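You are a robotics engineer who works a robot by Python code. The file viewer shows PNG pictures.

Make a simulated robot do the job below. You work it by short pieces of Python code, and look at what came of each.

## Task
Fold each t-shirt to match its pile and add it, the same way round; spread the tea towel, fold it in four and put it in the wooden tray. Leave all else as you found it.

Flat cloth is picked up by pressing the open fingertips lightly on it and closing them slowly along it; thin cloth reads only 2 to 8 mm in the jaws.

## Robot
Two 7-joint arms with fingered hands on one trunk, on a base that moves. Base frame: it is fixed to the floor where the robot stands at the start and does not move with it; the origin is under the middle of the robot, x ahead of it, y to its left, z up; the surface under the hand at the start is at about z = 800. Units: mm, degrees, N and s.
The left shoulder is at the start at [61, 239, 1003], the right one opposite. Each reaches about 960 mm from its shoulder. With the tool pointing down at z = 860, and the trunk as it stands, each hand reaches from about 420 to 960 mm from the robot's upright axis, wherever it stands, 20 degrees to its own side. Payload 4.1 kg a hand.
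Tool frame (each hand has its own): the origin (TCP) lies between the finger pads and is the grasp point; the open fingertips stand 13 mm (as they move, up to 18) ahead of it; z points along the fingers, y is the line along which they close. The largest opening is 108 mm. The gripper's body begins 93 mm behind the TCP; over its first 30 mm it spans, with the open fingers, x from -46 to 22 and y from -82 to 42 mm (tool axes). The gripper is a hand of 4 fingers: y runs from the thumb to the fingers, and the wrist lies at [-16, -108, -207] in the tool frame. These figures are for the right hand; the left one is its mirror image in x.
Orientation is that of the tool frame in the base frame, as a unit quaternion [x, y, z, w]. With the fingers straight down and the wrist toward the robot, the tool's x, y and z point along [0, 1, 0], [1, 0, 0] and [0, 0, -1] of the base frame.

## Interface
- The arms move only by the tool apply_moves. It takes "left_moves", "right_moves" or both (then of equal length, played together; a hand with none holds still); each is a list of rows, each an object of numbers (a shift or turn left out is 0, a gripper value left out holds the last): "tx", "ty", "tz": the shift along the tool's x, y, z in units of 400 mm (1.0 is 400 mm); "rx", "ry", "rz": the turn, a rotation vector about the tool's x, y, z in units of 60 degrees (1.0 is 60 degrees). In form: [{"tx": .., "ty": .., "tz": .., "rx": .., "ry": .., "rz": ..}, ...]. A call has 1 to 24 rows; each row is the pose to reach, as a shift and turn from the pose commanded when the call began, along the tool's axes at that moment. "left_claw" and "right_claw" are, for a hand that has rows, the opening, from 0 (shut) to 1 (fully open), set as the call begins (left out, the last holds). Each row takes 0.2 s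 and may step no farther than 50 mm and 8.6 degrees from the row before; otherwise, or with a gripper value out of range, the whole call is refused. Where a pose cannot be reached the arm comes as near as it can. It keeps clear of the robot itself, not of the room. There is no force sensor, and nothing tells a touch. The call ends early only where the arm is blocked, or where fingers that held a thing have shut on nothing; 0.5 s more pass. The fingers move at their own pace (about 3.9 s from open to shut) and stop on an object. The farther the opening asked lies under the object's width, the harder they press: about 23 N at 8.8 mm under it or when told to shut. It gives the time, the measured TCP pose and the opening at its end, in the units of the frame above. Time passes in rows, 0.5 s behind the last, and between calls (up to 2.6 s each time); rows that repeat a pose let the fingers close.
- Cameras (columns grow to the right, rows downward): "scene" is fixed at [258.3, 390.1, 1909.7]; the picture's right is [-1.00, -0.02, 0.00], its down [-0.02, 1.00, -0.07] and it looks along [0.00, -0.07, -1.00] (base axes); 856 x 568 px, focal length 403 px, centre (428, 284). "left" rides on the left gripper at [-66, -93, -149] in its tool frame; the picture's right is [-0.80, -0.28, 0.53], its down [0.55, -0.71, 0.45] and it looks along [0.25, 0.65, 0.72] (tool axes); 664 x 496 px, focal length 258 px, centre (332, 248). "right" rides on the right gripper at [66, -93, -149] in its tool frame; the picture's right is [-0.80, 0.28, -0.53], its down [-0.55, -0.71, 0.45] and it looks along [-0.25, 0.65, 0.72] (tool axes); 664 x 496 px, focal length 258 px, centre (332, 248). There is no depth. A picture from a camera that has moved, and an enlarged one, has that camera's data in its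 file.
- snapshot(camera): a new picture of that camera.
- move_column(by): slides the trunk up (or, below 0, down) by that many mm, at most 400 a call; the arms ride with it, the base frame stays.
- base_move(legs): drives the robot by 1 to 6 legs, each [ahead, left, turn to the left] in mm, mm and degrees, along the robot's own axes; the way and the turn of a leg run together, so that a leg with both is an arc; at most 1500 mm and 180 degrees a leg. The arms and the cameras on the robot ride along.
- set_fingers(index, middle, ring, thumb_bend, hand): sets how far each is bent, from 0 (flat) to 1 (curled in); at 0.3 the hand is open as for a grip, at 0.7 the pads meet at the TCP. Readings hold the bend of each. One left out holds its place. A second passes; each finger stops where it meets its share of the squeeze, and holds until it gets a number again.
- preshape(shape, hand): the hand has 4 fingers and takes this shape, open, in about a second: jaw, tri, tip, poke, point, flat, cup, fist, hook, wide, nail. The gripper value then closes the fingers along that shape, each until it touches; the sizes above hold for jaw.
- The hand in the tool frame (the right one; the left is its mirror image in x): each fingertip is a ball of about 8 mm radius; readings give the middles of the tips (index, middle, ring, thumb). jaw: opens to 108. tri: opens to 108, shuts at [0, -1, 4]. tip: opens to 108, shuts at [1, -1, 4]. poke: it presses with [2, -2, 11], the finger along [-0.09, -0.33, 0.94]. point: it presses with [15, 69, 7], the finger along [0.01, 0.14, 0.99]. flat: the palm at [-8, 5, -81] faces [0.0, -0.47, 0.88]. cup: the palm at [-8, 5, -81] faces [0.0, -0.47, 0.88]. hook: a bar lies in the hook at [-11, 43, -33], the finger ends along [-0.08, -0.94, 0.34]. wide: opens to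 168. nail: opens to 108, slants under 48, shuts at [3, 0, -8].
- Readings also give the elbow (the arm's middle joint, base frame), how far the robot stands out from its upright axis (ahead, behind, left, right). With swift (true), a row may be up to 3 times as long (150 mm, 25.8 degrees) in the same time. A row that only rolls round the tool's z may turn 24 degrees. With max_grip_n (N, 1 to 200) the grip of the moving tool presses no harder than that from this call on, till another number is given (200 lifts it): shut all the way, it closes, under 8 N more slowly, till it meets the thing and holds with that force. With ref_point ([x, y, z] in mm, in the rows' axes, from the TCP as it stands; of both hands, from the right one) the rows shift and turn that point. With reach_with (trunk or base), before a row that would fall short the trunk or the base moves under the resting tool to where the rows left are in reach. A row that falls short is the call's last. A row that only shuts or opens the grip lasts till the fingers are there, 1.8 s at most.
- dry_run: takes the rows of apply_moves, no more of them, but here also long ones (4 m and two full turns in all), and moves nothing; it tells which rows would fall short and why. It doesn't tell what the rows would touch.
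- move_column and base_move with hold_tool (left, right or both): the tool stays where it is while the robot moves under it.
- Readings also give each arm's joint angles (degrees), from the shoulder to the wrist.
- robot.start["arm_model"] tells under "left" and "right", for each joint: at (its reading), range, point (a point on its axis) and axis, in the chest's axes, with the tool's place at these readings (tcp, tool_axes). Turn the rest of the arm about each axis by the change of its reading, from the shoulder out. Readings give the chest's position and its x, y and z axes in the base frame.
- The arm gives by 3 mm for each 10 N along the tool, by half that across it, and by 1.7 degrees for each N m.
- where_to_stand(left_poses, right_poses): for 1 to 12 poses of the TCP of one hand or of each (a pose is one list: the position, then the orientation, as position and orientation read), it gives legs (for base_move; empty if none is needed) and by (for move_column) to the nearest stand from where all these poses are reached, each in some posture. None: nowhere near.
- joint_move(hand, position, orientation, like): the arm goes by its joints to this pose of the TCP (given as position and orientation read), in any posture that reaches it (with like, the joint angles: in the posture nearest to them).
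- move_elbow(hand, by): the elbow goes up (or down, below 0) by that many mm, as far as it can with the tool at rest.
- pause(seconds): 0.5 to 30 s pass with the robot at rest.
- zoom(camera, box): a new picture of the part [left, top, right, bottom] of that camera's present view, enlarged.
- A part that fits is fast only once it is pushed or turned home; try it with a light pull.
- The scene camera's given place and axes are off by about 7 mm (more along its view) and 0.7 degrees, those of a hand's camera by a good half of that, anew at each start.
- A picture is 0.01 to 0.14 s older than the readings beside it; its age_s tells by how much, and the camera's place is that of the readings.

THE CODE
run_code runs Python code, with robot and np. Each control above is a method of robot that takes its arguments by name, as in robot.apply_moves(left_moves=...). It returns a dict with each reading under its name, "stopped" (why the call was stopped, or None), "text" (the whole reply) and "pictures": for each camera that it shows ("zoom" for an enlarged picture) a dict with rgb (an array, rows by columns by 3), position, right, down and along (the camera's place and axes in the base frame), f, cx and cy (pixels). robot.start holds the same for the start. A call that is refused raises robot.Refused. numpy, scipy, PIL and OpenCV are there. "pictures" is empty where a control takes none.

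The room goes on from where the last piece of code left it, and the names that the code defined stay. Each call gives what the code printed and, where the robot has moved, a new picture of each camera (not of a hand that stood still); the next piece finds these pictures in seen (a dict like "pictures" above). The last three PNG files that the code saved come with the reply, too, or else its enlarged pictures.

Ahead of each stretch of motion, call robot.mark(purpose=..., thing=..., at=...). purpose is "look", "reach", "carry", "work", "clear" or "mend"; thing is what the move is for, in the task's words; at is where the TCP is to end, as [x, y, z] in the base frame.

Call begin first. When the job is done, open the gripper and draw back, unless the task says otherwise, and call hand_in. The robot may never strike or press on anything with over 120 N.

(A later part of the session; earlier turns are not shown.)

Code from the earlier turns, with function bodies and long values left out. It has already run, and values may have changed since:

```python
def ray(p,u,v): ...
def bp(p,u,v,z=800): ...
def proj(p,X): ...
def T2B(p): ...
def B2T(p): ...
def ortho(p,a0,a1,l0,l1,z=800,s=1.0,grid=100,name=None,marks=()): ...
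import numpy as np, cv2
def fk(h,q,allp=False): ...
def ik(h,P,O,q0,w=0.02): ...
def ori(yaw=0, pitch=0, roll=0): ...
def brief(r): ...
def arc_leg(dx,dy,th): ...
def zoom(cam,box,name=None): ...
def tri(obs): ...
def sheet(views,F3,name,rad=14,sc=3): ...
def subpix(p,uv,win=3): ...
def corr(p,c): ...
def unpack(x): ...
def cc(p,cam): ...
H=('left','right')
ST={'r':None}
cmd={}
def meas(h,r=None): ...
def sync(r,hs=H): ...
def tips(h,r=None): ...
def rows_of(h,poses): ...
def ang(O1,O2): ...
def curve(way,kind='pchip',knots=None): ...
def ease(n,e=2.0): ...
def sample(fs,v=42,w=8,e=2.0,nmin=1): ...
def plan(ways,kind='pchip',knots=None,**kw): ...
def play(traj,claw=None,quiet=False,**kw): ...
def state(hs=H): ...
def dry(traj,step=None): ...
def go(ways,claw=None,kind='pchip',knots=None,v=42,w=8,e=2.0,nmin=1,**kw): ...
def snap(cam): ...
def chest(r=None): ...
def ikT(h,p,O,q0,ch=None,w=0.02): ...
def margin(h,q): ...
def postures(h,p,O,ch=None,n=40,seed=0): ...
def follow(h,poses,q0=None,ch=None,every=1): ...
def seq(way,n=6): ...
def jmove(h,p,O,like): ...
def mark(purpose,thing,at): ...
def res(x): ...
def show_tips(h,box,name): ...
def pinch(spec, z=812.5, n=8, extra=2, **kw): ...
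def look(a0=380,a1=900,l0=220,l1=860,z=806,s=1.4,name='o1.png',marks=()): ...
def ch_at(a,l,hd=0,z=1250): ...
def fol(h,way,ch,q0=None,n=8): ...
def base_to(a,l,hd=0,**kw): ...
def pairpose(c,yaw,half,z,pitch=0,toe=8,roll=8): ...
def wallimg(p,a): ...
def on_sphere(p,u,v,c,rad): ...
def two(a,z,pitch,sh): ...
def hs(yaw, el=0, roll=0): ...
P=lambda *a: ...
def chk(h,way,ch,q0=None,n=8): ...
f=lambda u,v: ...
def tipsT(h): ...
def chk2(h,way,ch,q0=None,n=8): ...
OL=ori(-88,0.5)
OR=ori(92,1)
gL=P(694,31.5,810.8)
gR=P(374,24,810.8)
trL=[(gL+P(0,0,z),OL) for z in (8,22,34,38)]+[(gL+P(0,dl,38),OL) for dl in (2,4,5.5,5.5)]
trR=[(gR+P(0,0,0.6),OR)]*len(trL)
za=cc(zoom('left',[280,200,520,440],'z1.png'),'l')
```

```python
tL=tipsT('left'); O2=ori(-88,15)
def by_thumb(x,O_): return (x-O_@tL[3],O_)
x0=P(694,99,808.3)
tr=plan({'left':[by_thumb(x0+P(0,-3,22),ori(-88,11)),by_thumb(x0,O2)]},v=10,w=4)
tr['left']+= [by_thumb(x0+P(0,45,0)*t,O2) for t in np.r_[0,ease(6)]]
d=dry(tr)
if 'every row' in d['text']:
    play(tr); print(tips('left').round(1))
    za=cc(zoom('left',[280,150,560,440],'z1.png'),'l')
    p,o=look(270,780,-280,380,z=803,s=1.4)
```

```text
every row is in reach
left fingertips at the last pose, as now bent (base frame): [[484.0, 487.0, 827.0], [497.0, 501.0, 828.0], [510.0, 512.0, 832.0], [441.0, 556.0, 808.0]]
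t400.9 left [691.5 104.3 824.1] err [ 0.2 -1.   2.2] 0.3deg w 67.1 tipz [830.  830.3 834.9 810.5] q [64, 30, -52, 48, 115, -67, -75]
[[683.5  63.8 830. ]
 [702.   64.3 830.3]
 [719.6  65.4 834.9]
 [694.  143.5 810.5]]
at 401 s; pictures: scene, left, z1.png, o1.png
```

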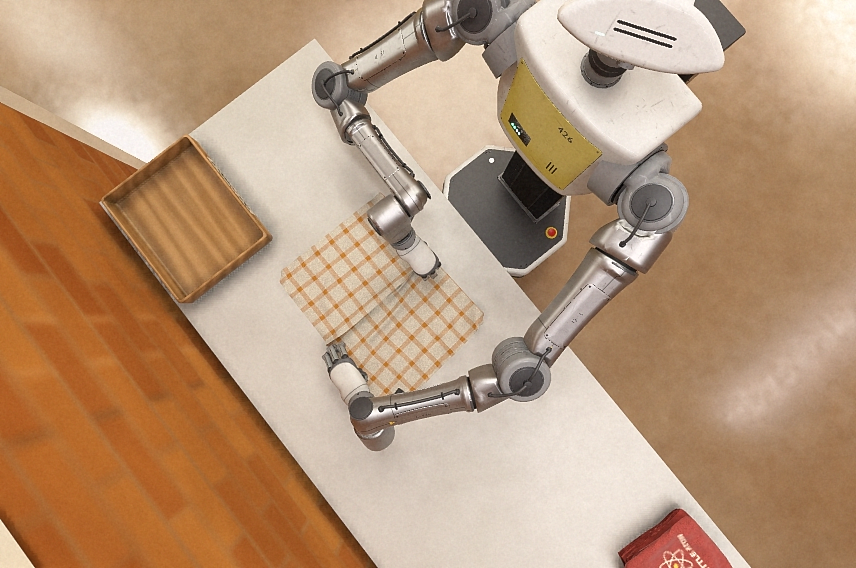

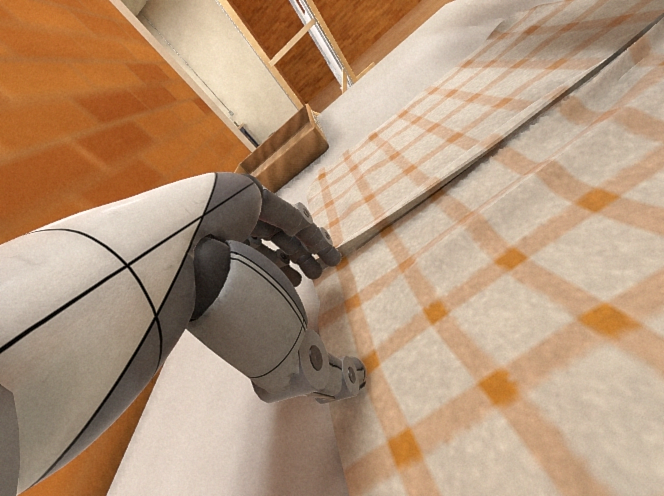

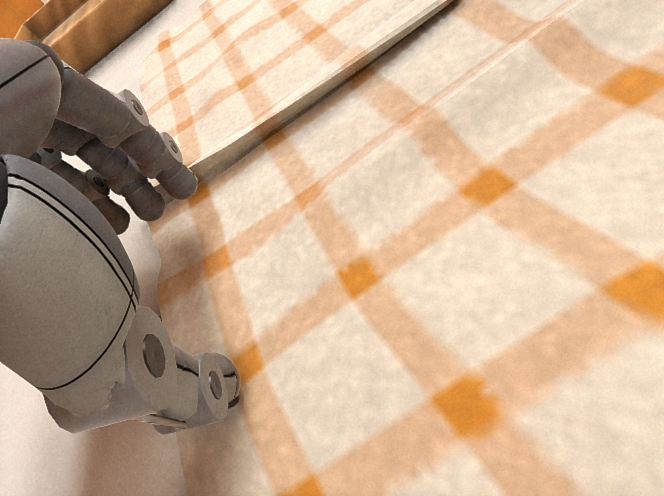

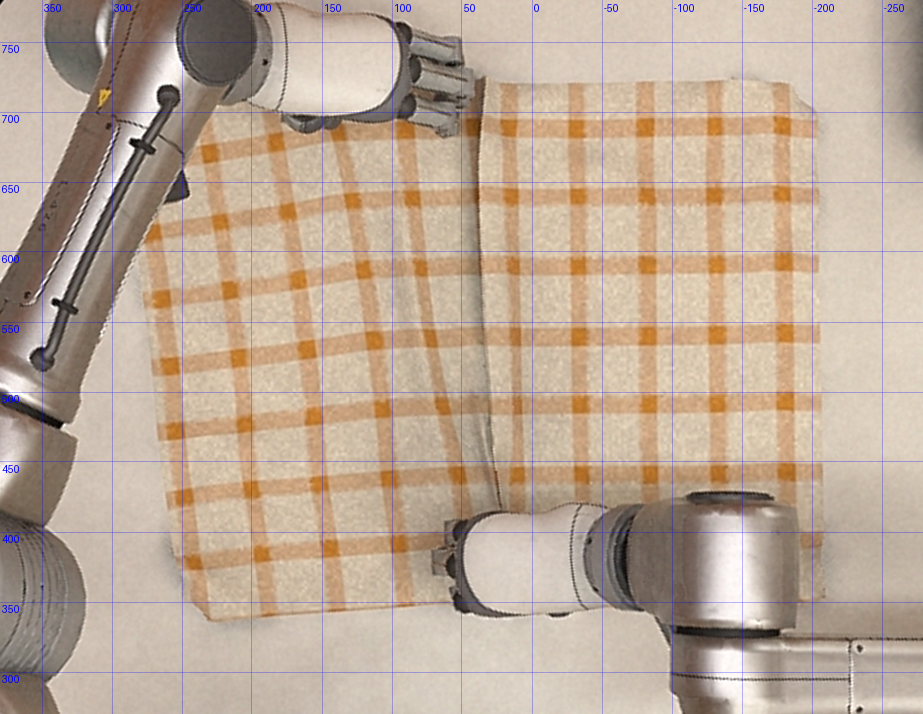

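```python
OL=ori(-88,2.2); gL=P(695,48.5,810.8); pL,O1=cmd['left']
tr=plan({'left':[(pL+P(0,-6,16),ori(-88,12)),(gL+P(0,4,32),ori(-88,4)),(gL,OL)]},v=14,w=4)
d=dry(tr)
if 'every row' in d['text']:
    play(tr,claw={'left':69}); print(tips('left').round(1))
    play({'left':[(gL,OL)]*5},claw={'left':34}); print(tips('left').round(1))
    za=cc(zoom('left',[250,190,450,400],'z1.png'),'l')
    p,o=look(560,780,-120,180,z=803,s=3)
```

```text
every row is in reach
left fingertips at the last pose, as now bent (base frame): [[523.0, 446.0, 807.0], [537.0, 459.0, 808.0], [550.0, 470.0, 812.0], [478.0, 516.0, 806.0]]
t403.7 left [695.7  49.7 814. ] err [0.7 1.2 3.2] 0.8deg w 65.5 tipz [809.8 810.7 815.3 810. ] q [71, 24, -64, 48, 108, -62, -63]
[[688.8  11.5 809.8]
 [706.4   9.4 810.7]
 [723.4  12.8 815.3]
 [698.7  90.5 810. ]]
t405.4 left [695.1  48.  812.7] err [ 0.1 -0.5  1.9] 0.6deg w 22.6 tipz [810.1 810.  812.5 811.2] q [71, 24, -64, 49, 108, -62, -64]
[[687.7  31.1 810.1]
 [705.1  30.4 810. ]
 [722.   36.  812.5]
 [695.6  62.5 811.2]]
at 405 s; pictures: scene, left, z1.png, o1.png
```

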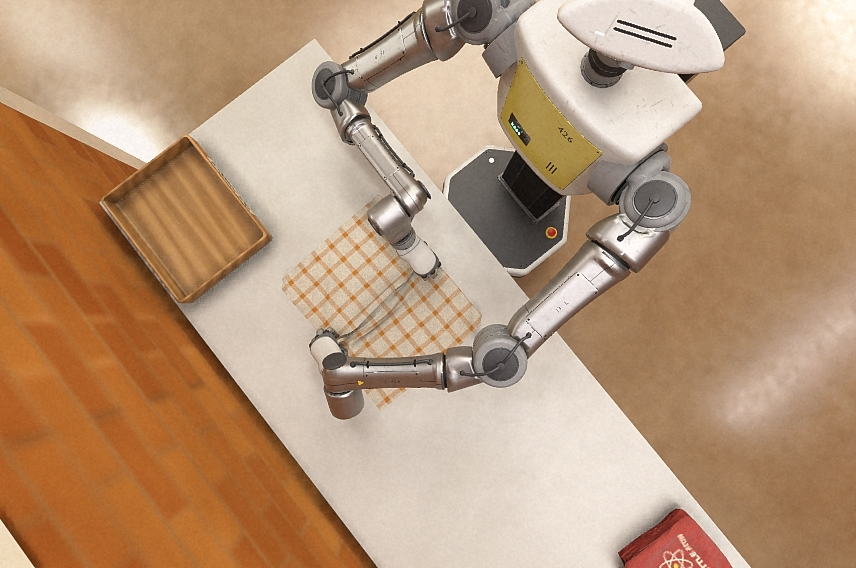

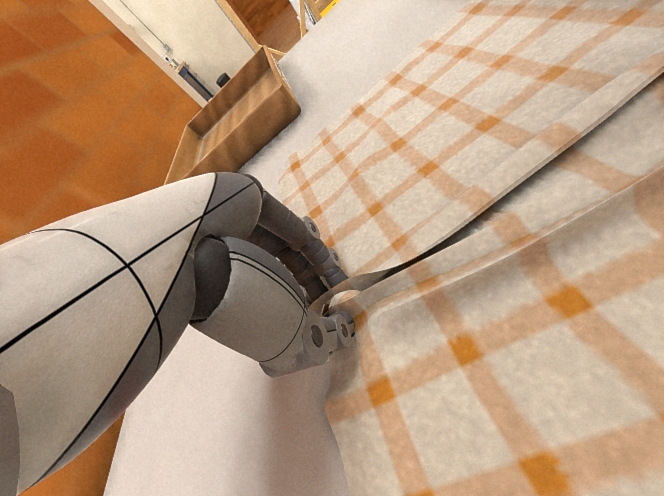

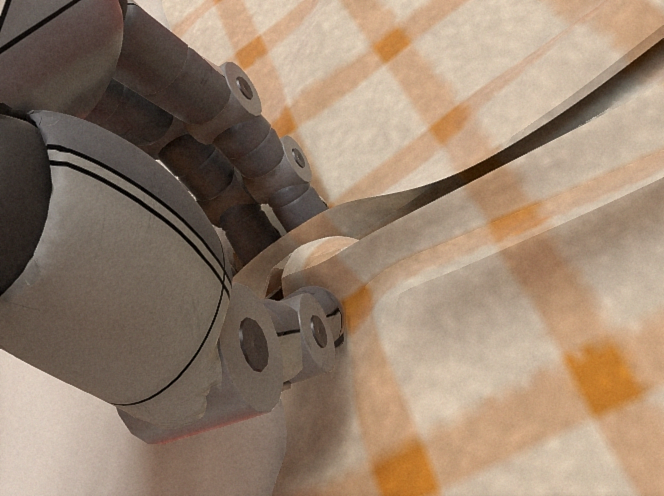

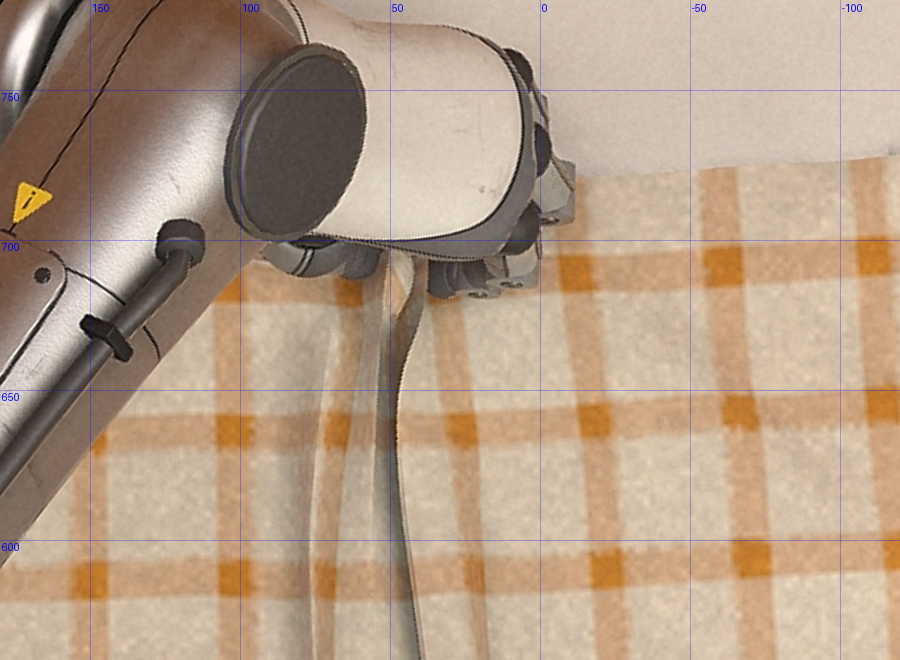

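```python
play({'left':[(gL+P(0,0,0.6),OL)]*6},claw={'left':0})
mark('work','tea towel',(683,165,1062))
tr=plan({'left':[(P(694,48,850),ori(-88,1)),(P(689,85,965),ori(-89,0,2)),(P(683,165,1062),ori(-90,0,4))],
         'right':[(P(374,28,850),ori(91,1)),(P(371,78,965),ori(90,2)),(P(366,165,1062),ori(90,4))]},v=24)
d=dry(tr); print(len(tr['left']))
if 'every row' in d['text']:
    play(tr)
    za=cc(zoom('left',[300,100,664,496],'z1.png'),'l'); zc=cc(zoom('right',[100,150,480,496],'z2.png'),'r')
```

```text
t407.3 left [695.1  48.4 813. ] err [ 0.1 -0.1  1.6] 0.5deg w 6.5 tipz [809.3 809.8 813.5 812.1] q [71, 24, -64, 48, 109, -62, -64]
every row is in reach
left fingertips at the last pose, as now bent (base frame): [[419.0, 552.0, 1057.0], [432.0, 564.0, 1058.0], [443.0, 577.0, 1063.0], [414.0, 569.0, 1060.0]]
right fingertips at the last pose, as now bent (base frame): [[163.0, 360.0, 1059.0], [178.0, 373.0, 1058.0], [195.0, 380.0, 1062.0], [180.0, 354.0, 1059.0]]
14
t411.3 left [ 682.9  165.7 1061.3] err [-0.1  0.7 -0.7] 0.2deg w 3.1 tipz [1057.7 1058.  1063.6 1058.9] q [82, 48, -58, 71, 114, -77, -53]
t411.3 right [ 365.3  164.  1061. ] err [-0.7 -1.  -1. ] 0.4deg w 0.0 tipz [1056.5 1057.7 1061.1 1059.2] q [73, 22, -52, 124, 73, -76, 20]
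at 412 s; pictures: scene, right, left, z1.png, z2.png
```

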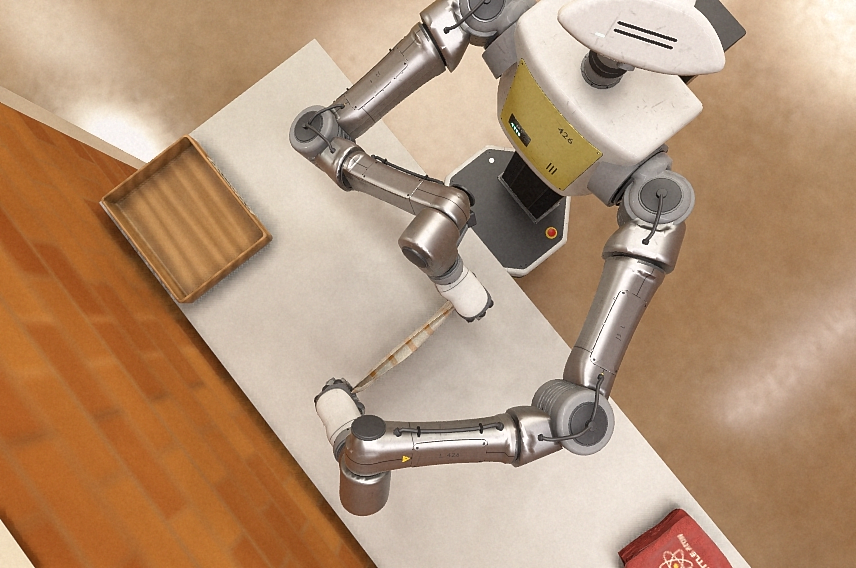

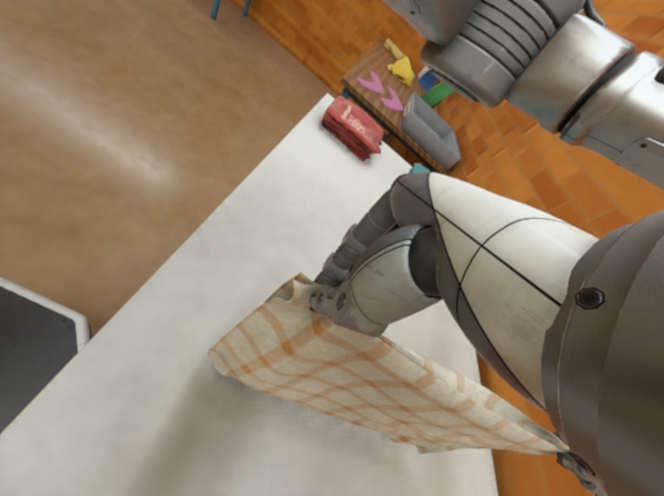

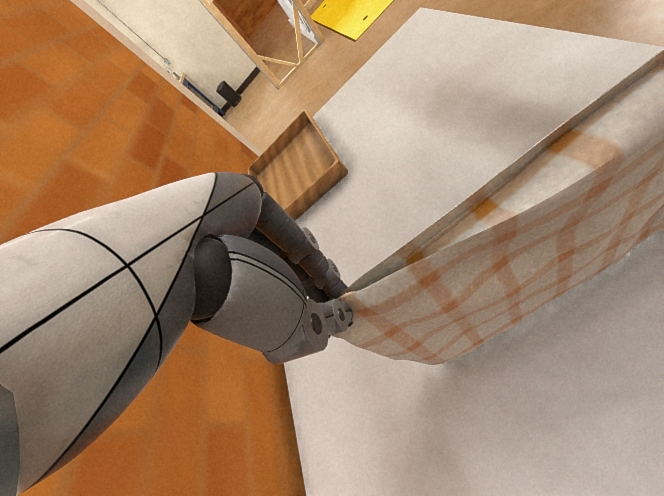

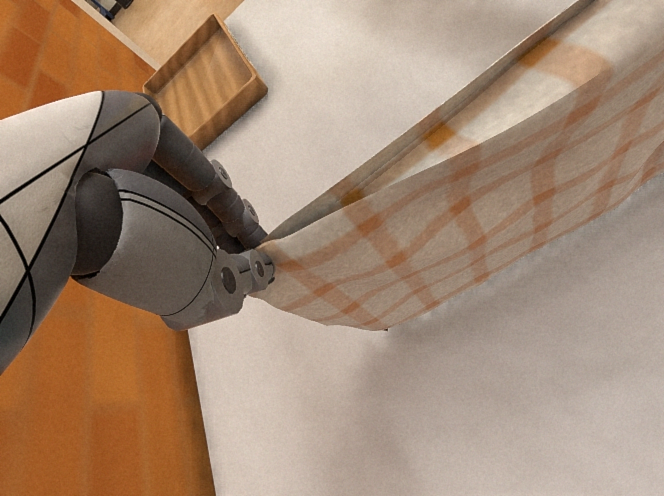

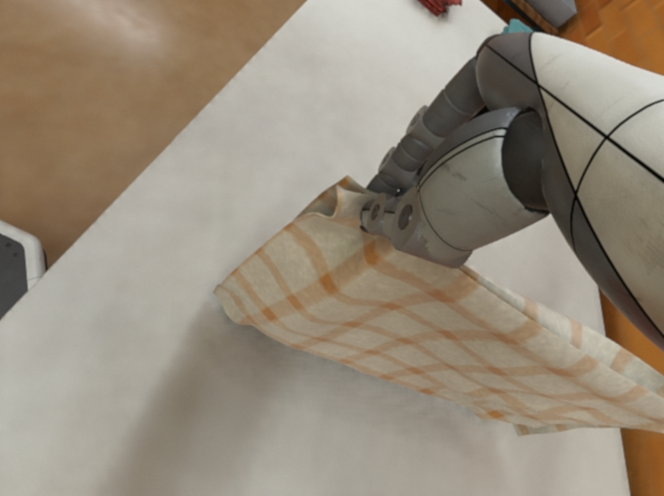

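```python
mark('work','tea towel',(680,-64,826))
tr=plan({'left':[(P(682,138,1020),ori(-90,-3,5)),(P(681,40,915),ori(-90,-13,7)),(P(680,-64,827),ori(-90,-22,8))],
         'right':[(P(365,138,1020),ori(90,8)),(P(364,40,915),ori(90,20)),(P(362,-64,827),ori(90,30))]},v=26)
d=dry(tr); print(len(tr['left']))
if 'every row' in d['text']:
    play(tr)
    p,o=look(280,780,-200,260,z=805,s=1.6)
```

```text
every row is in reach
left fingertips at the last pose, as now bent (base frame): [[563.0, 378.0, 819.0], [574.0, 387.0, 821.0], [586.0, 400.0, 829.0], [557.0, 391.0, 827.0]]
right fingertips at the last pose, as now bent (base frame): [[309.0, 188.0, 827.0], [324.0, 194.0, 825.0], [340.0, 200.0, 826.0], [320.0, 179.0, 822.0]]
15
t415.9 left [679.7 -63.5 826.9] err [-0.3  0.5 -0.1] 0.4deg w 2.3 tipz [818.2 821.6 830.  827.3] q [81, 9, -79, 49, 89, -63, -41]
t415.9 right [362.2 -64.5 826. ] err [ 0.2 -0.5 -1. ] 0.4deg w 0.0 tipz [827.3 825.2 826.5 822.2] q [24, 55, -47, 129, 95, -38, -45]
at 416 s; pictures: scene, right, left, o1.png
```

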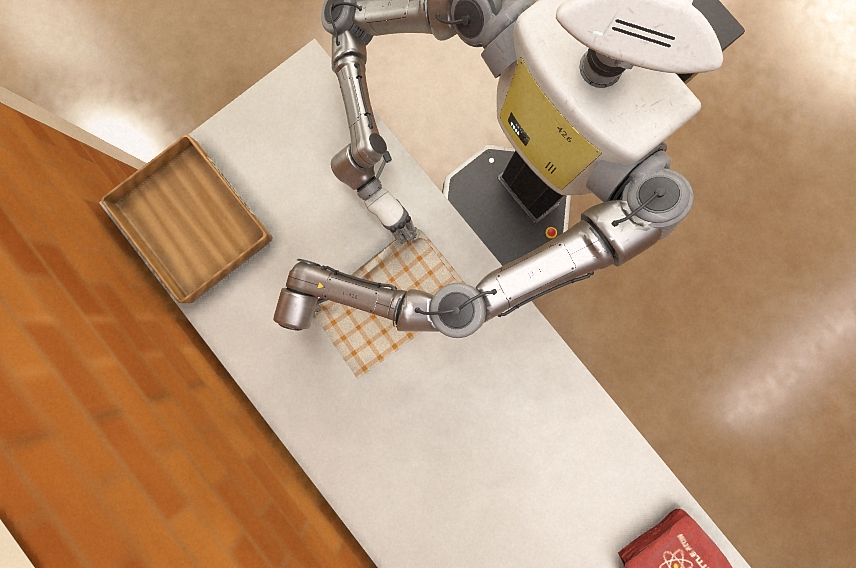

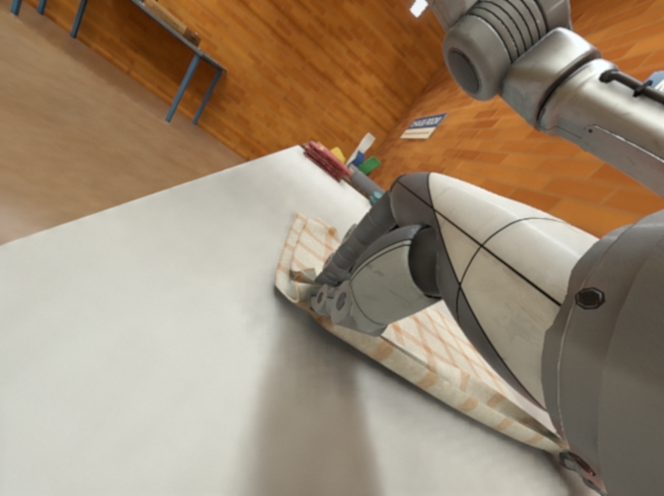

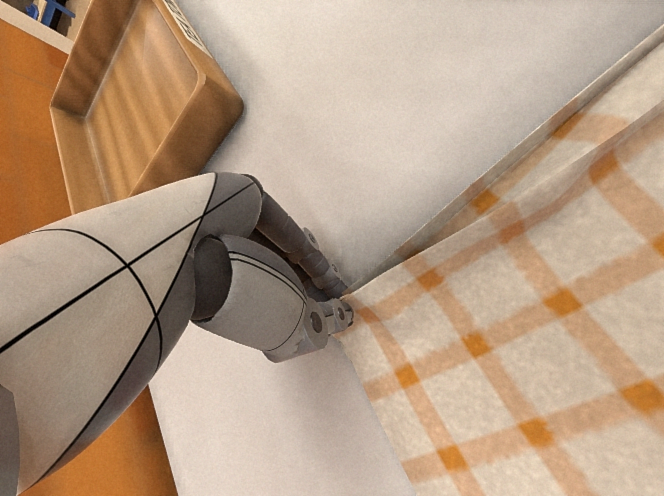

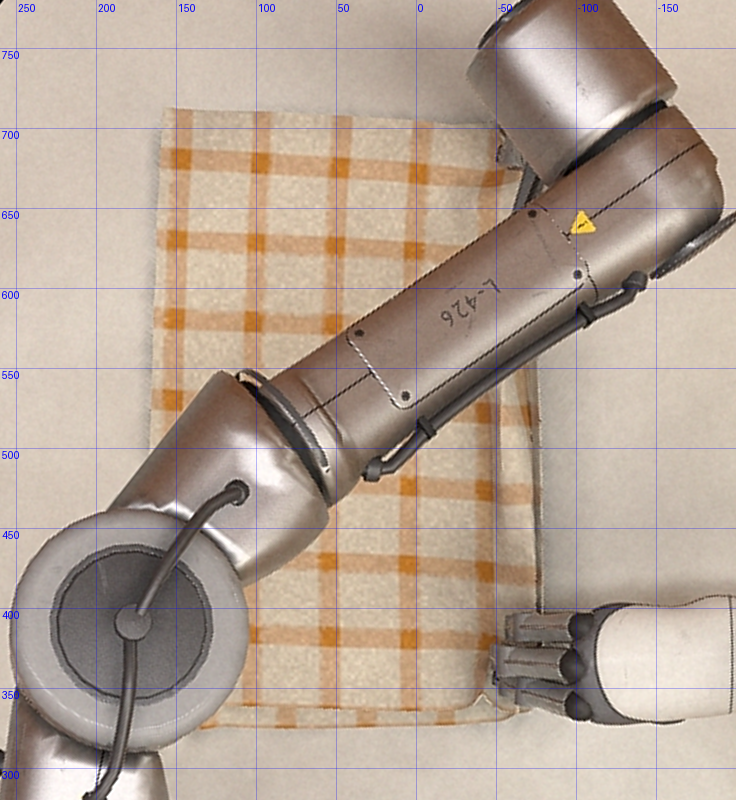

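```python
mark('clear','tea towel',(680,-85,860))
pL,OL=cmd['left']; pR,OR=cmd['right']
dl=[(0,1),(-2,2),(-5,3),(-9,5),(-14,8),(-18,14),(-21,24),(-22,36)]
tr={'left':[(pL+P(0,x*0.8,z),OL) for x,z in dl],'right':[(pR+P(0,x,z*0.9),OR) for x,z in dl]}
d=dry(tr)
if 'every row' in d['text']:
    play(tr,claw={'left':40,'right':40})
    mark('reach','tea towel',(520,140,815))
    tr=plan({'left':[(P(650,20,925),ori(-70,-10,5)),(P(540,235,925),ori(-15,0))],'right':[(P(390,-120,895),ori(70,18)),(P(500,-160,915),ori(15,0))]},v=34,w=8)
    d=dry(tr); print(len(tr['left']))
    if 'every row' in d['text']:
        play(tr,claw={'left':76,'right':76})
        p,o=look(280,780,-200,260,z=805,s=1.6)
```

```text
every row is in reach
left fingertips at the last pose, as now bent (base frame): [[575.0, 365.0, 854.0], [585.0, 374.0, 857.0], [597.0, 387.0, 865.0], [569.0, 378.0, 863.0]]
right fingertips at the last pose, as now bent (base frame): [[324.0, 172.0, 859.0], [338.0, 177.0, 857.0], [354.0, 183.0, 859.0], [334.0, 162.0, 854.0]]
t418.8 left [679.7 -81.4 862.9] err [-0.3  0.2 -0.1] 0.4deg w 41.1 tipz [848.1 849.9 856.3 871.3] q [84, 8, -77, 49, 90, -66, -40]
t418.8 right [361.9 -86.4 857.9] err [-0.1 -0.4 -1.5] 0.4deg w 40.8 tipz [867.6 868.6 871.7 841.8] q [24, 59, -43, 132, 100, -39, -44]
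every row is in reach
left fingertips at the last pose, as now bent (base frame): [[292.0, 530.0, 920.0], [285.0, 548.0, 920.0], [278.0, 563.0, 924.0], [237.0, 517.0, 921.0]]
right fingertips at the last pose, as now bent (base frame): [[495.0, 225.0, 909.0], [511.0, 215.0, 909.0], [526.0, 204.0, 913.0], [473.0, 173.0, 910.0]]
13
t422.5 left [539.5 236.1 923.9] err [-0.5  1.1 -1.1] 0.3deg w 75.7 tipz [920.5 919.9 923.9 919.7] q [57, 72, -70, 128, 43, -59, 65]
t422.5 right [ 500.6 -159.9  912.7] err [ 0.6  0.1 -2.3] 0.5deg w 75.1 tipz [908.5 908.9 911.9 909.5] q [36, 46, -42, 133, 33, -91, 54]
at 423 s; pictures: scene, right, left, o1.png
```

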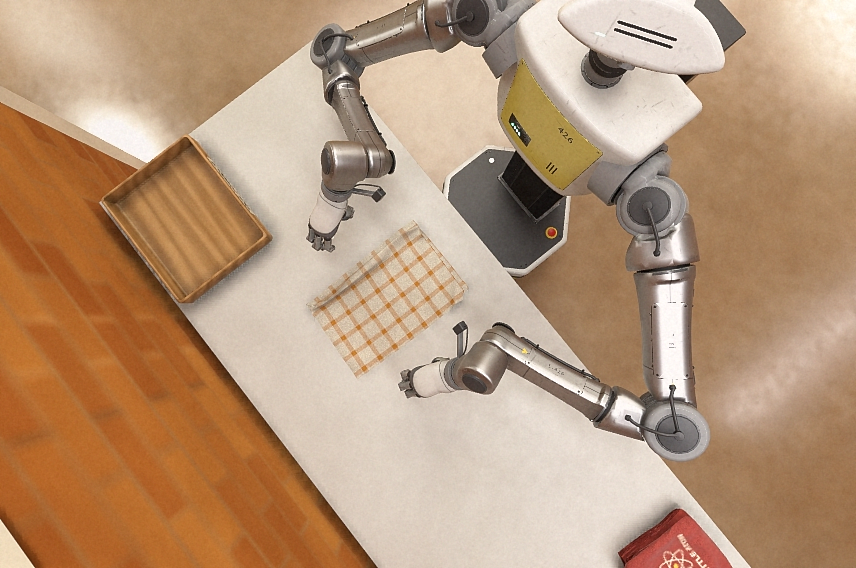

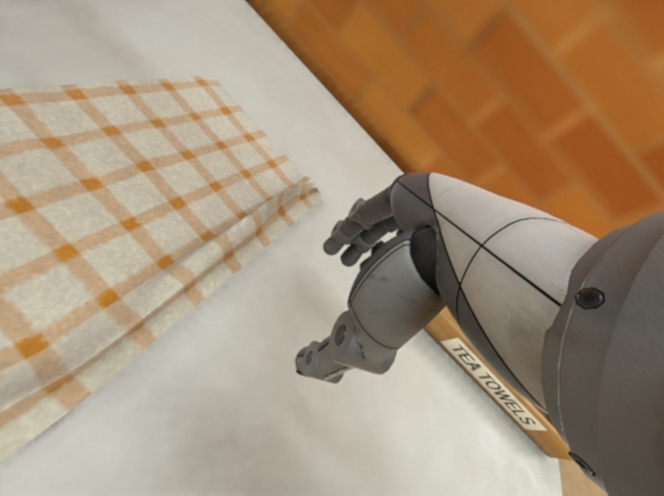

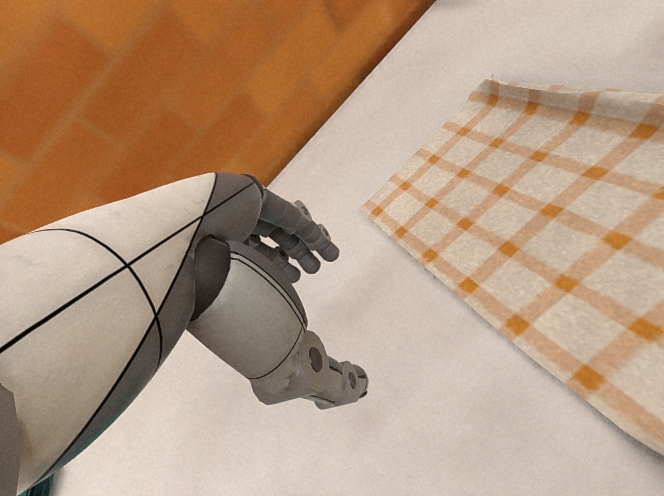

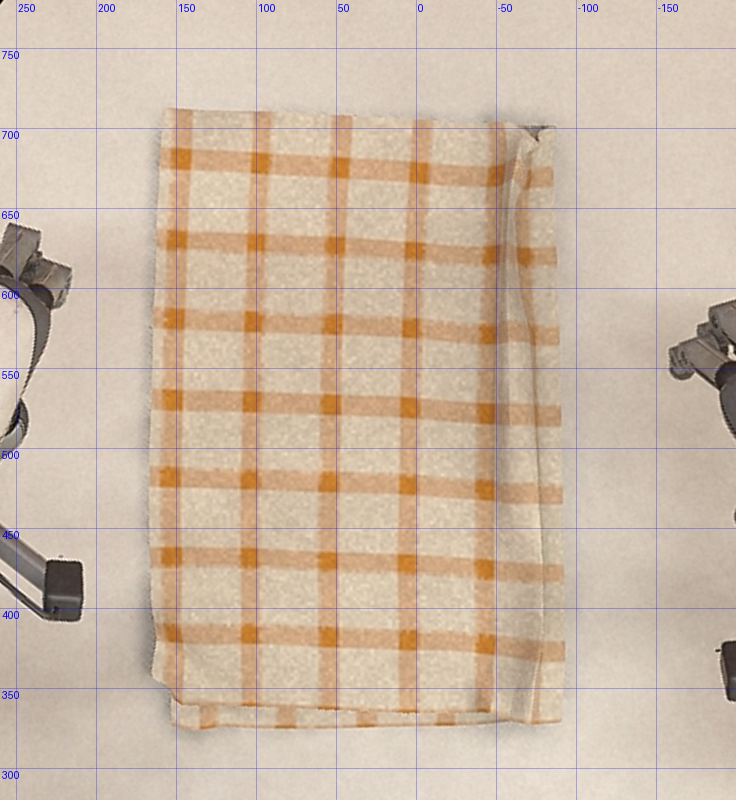

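```python
zc=cc(zoom('right',[60,150,340,400],'z2.png'),'r'); za=cc(zoom('left',[420,220,664,420],'z1.png'),'l')
pT,o=look(620,1010,-730,-250,z=858,s=1.7,name='o2.png')
```

```text
at 423 s; pictures: z2.png, z1.png, o2.png
```

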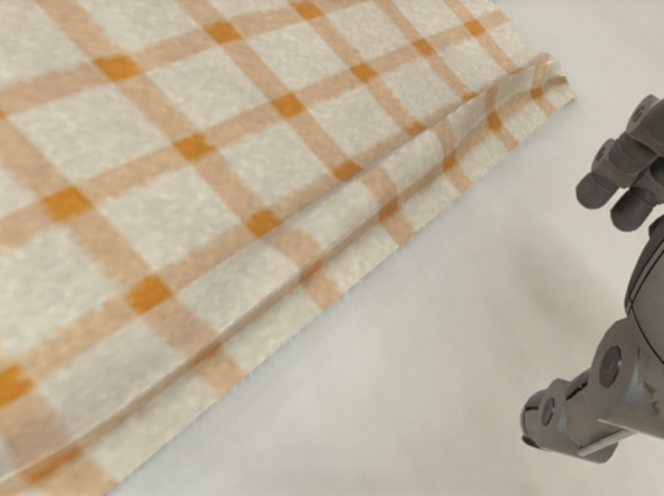

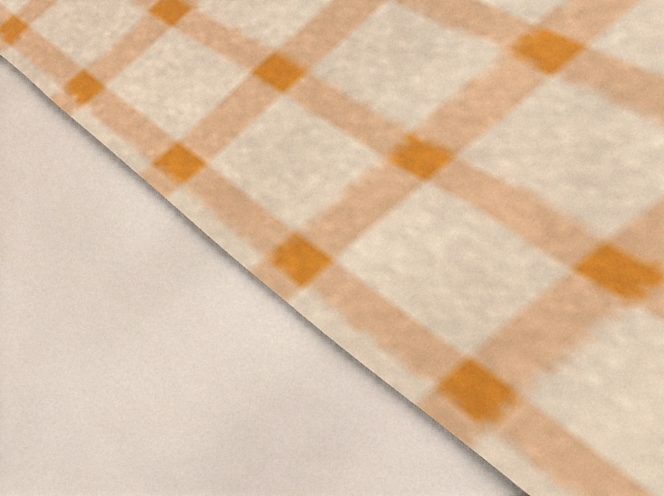

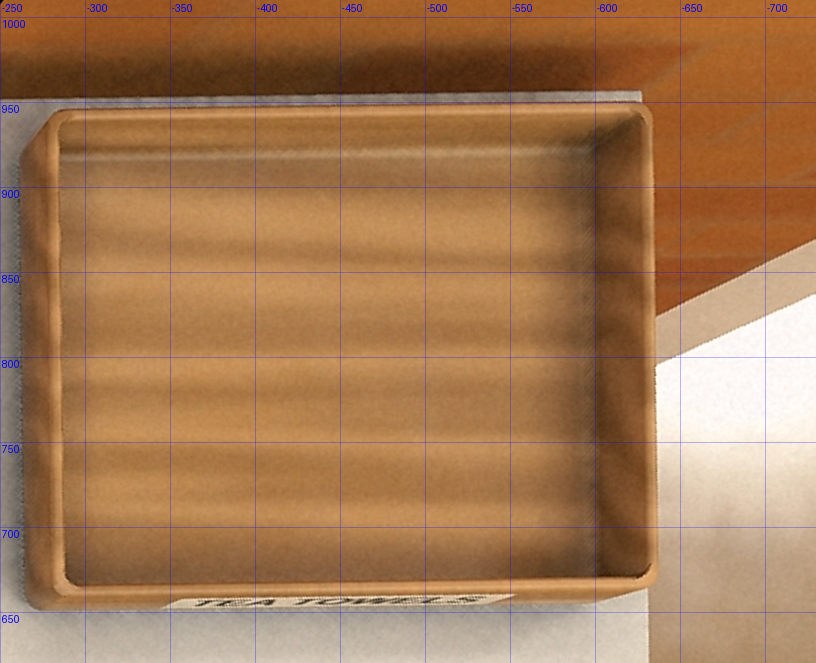

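```python
mark('reach','tea towel',(516,46,812))
G=pairpose((516,46.5),-2.3,78.5,812.3,pitch=1.8,toe=2,roll=4.5)
for h in H: print(h,G[h][0].round(1),((G[h][1]@(tipsT(h)*[1,0.8,1]).T).T[:,2]).round(1))
tr=plan({h:[(G[h][0]+P(0,(8 if h=='left' else -8),48),G[h][1]),(G[h][0]+P(0,0,16),G[h][1])] for h in H},v=20,nmin=7)
for h in H: tr[h]+=[(G[h][0]+P(0,0,z),G[h][1]) for z in (9,3,0)]
d=dry(tr)
if 'every row' in d['text']:
    play(tr,claw={'left':58,'right':58})
    print(tips('left').round(1)); print(tips('right').round(1))
    za=cc(zoom('left',[230,190,450,410],'z1.png'),'l'); zc=cc(zoom('right',[210,190,430,410],'z2.png'),'r')
```

```text
left [519.2 124.9 812.3] [-1.6 -3.8 -1.2 -5.7]
right [512.8 -31.9 812.3] [-2.2 -3.2 -1.5 -4.9]
every row is in reach
left fingertips at the last pose, as now bent (base frame): [[360.0, 448.0, 810.0], [350.0, 464.0, 808.0], [340.0, 478.0, 811.0], [278.0, 407.0, 807.0]]
right fingertips at the last pose, as now bent (base frame): [[443.0, 340.0, 809.0], [456.0, 326.0, 808.0], [468.0, 312.0, 810.0], [382.0, 271.0, 806.0]]
t426.0 left [518.7 125.9 815.1] err [-0.5  0.9  2.8] 0.5deg w 57.7 tipz [812.6 811.8 813.9 810.2] q [48, 51, -75, 122, 20, -71, 86]
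t426.0 right [512.5 -31.5 814.2] err [-0.3  0.5  1.9] 0.5deg w 57.2 tipz [811.9 810.7 812.5 811.1] q [35, 25, -58, 115, 8, -91, 73]
[[553.8 113.8 812.6]
 [556.3 131.9 811.8]
 [558.5 149.6 813.9]
 [482.1 132.5 810.2]]
[[549.5 -21.9 811.9]
 [548.7 -40.9 810.7]
 [550.2 -59.5 812.5]
 [476.1 -34.2 811.1]]
at 426 s; pictures: scene, right, left, z1.png, z2.png
```

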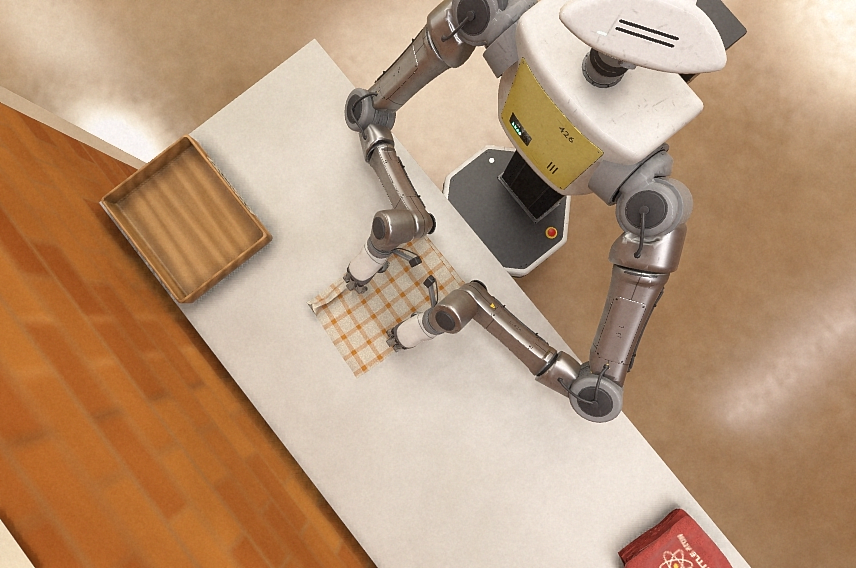

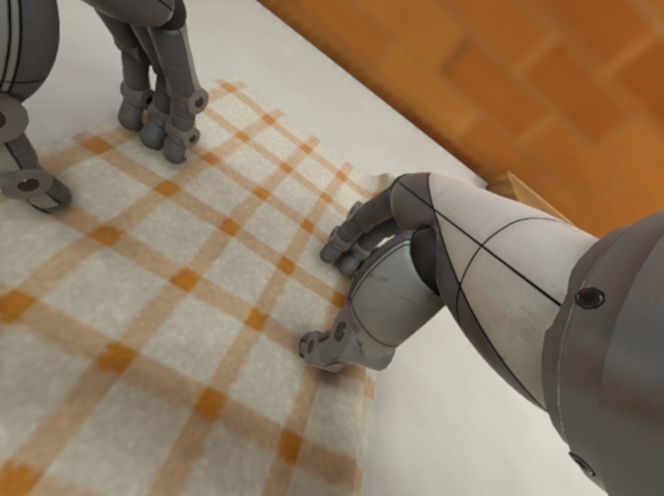

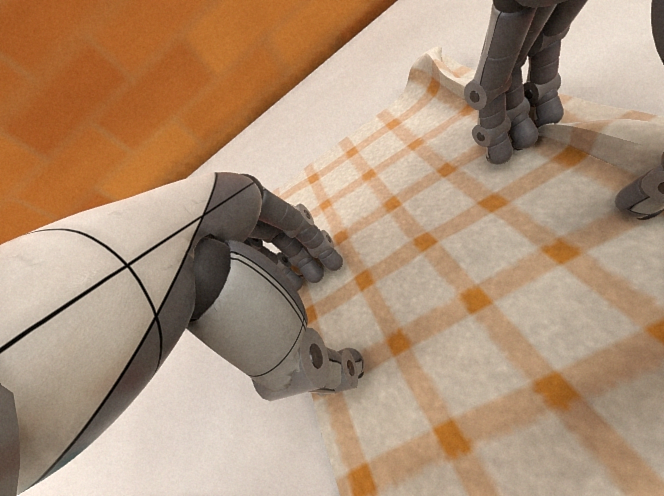

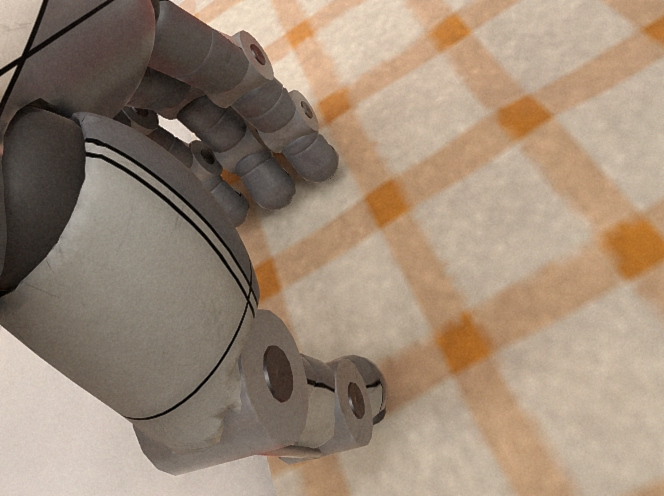

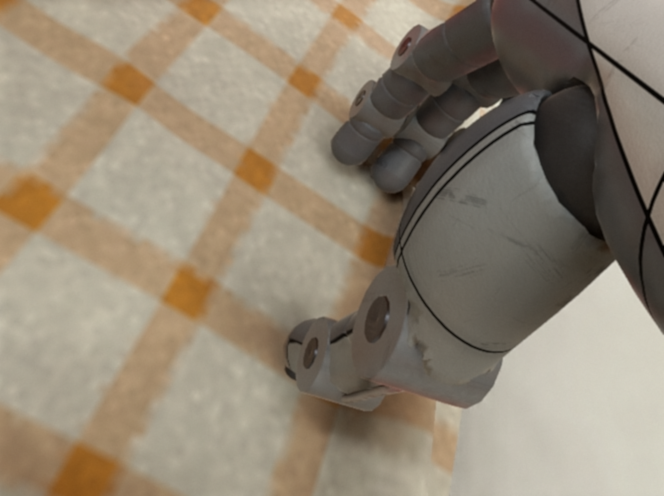

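```python
G={'left':(G['left'][0]+P(0,-1,-0.4),ori(-4.3,0.2,-3.5)),'right':(G['right'][0]+P(0,0,-0.4),ori(-0.3,1.0,3.5))}
play({h:[G[h]]*1 for h in H})
print(tips('left').round(1)[:,2],tips('right').round(1)[:,2])
play({h:[G[h]]*4 for h in H},claw={'left':30,'right':30})
za=cc(zoom('left',[250,60,664,400],'z1.png'),'l'); zc=cc(zoom('right',[0,60,420,400],'z2.png'),'r')
p,o=look(280,780,-200,260,z=805,s=1.6)
```

```text
t426.8 left [518.9 125.5 814.8] err [-0.3  1.6  2.9] 0.5deg w 58.0 tipz [811.4 810.9 813.4 810.6] q [49, 50, -75, 122, 21, -73, 86]
t426.8 right [512.9 -31.4 814.2] err [0.1 0.5 2.3] 0.5deg w 57.5 tipz [811.2 810.3 813.4 809.6] q [36, 25, -57, 115, 9, -92, 73]
[811.4 810.9 813.4 810.6] [811.2 810.3 813.4 809.6]
t428.9 left [519.9 124.9 813.8] err [0.8 1.  1.9] 0.8deg w 20.5 tipz [810.3 811.1 811.6 811.1] q [49, 50, -75, 122, 21, -72, 86]
t428.9 right [513.2 -31.8 812.8] err [0.3 0.2 0.9] 0.5deg w 22.6 tipz [810.  808.9 811.6 811.1] q [36, 25, -58, 115, 9, -92, 73]
at 429 s; pictures: scene, right, left, z1.png, z2.png, o1.png
```

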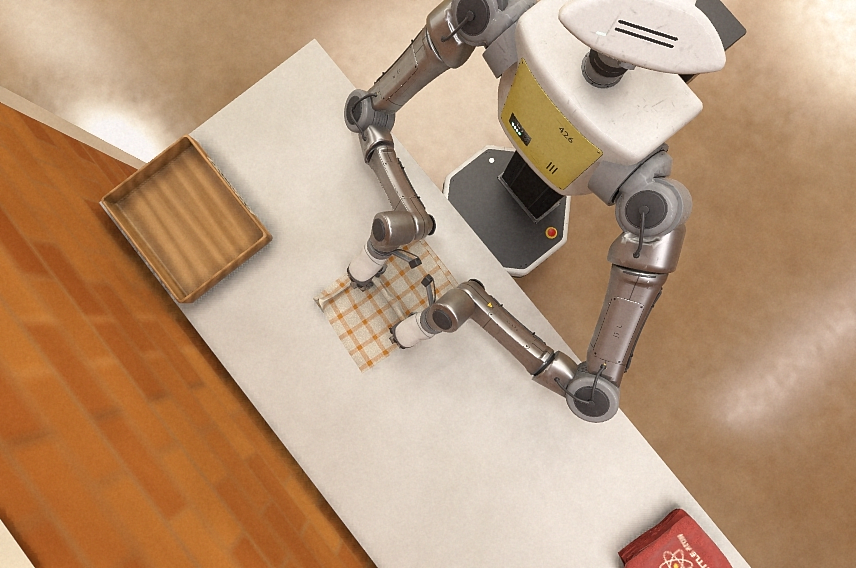

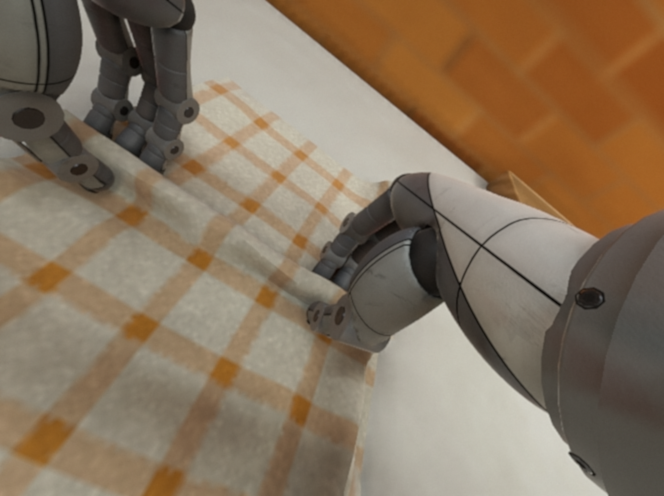

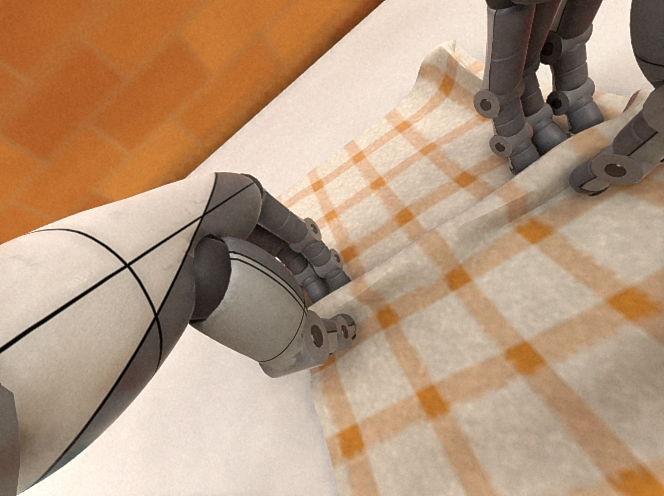

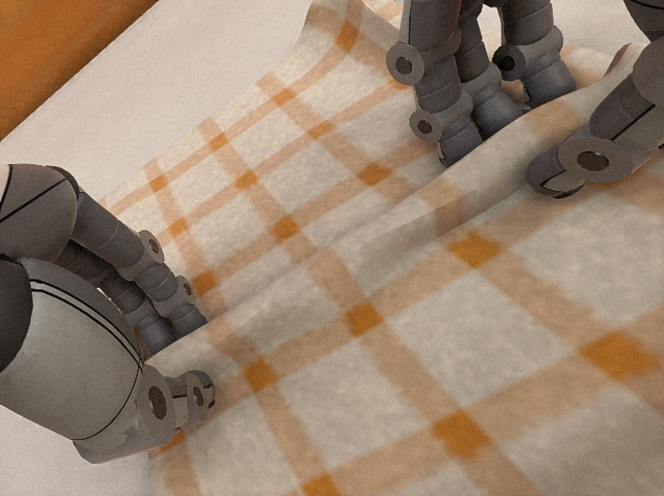

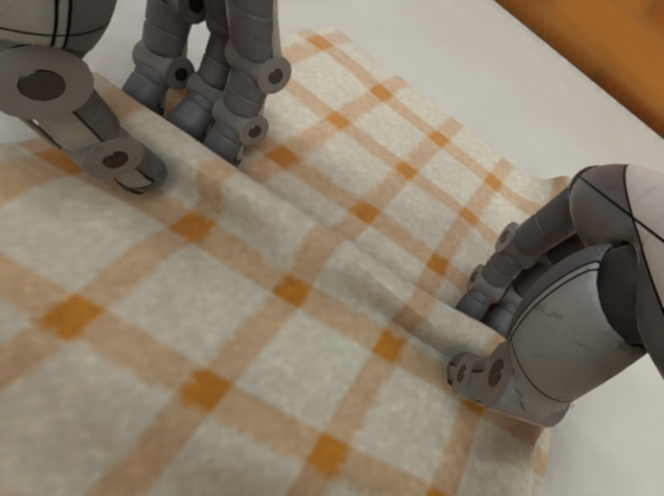

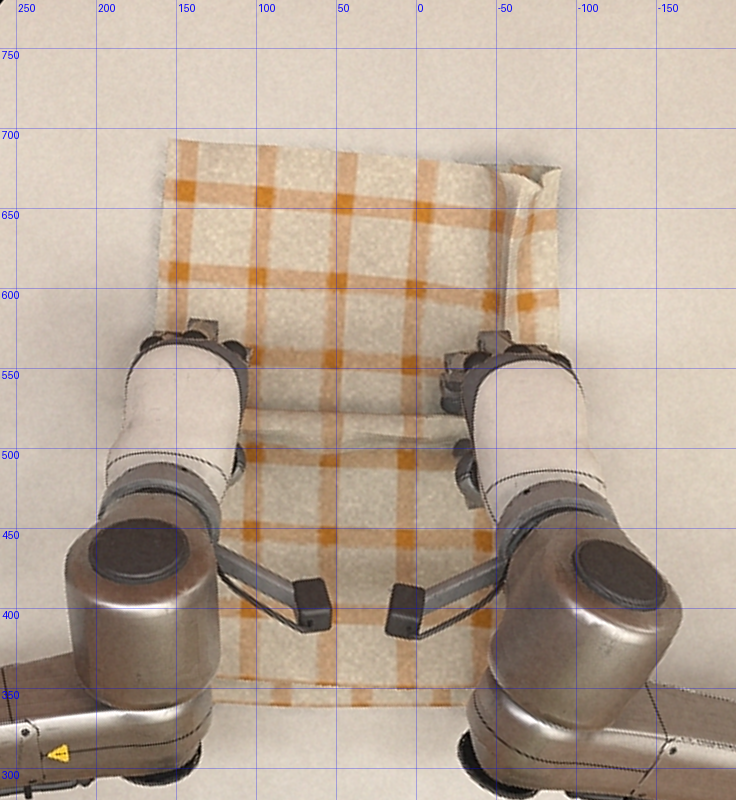

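```python
play({h:[(G[h][0]+P(0,0,0.5),G[h][1])]*7 for h in H},claw={'left':0,'right':0})
print([ST['r'][h+'_gripper_width'] for h in H])
mark('work','tea towel',(520,46,1000))
G1=pairpose((517,46.5),-2.0,78,850,pitch=2,toe=2,roll=4); G2=pairpose((530,46.5),0,78,1000,pitch=14,toe=2,roll=4)
tr=plan({h:[G1[h],G2[h]] for h in H},v=17)
d=dry(tr); print(len(tr['left']))
if 'every row' in d['text']:
    play(tr)
    za=cc(zoom('left',[300,100,664,496],'z1.png'),'l'); zc=cc(zoom('right',[0,100,380,496],'z2.png'),'r')
```

```text
t431.0 left [518.9 124.8 814.5] err [-0.3  0.8  2.1] 0.7deg w 6.0 tipz [811.3 809.4 813.4 813.7] q [49, 50, -75, 122, 21, -72, 86]
t431.0 right [513.  -30.8 814.7] err [0.2 1.1 2.3] 0.6deg w 6.5 tipz [811.4 810.2 812.4 813.8] q [36, 25, -58, 115, 9, -92, 73]
[6.0, 6.5]
every row is in reach
left fingertips at the last pose, as now bent (base frame): [[341.0, 435.0, 998.0], [330.0, 450.0, 997.0], [316.0, 461.0, 998.0], [324.0, 431.0, 997.0]]
right fingertips at the last pose, as now bent (base frame): [[429.0, 328.0, 998.0], [443.0, 316.0, 997.0], [452.0, 299.0, 998.0], [422.0, 313.0, 996.0]]
13
t434.1 left [530.  125.6 999.1] err [ 0.   1.1 -0.9] 0.4deg w 4.4 tipz [998.1 996.5 996.8 997.2] q [60, 57, -67, 137, 25, -85, 90]
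t434.1 right [530.6 -31.4 998.4] err [ 0.6  0.1 -1.6] 0.3deg w 4.7 tipz [998.  996.7 997.4 995.7] q [48, 26, -50, 128, 12, -106, 70]
at 434 s; pictures: scene, right, left, z1.png, z2.png
```

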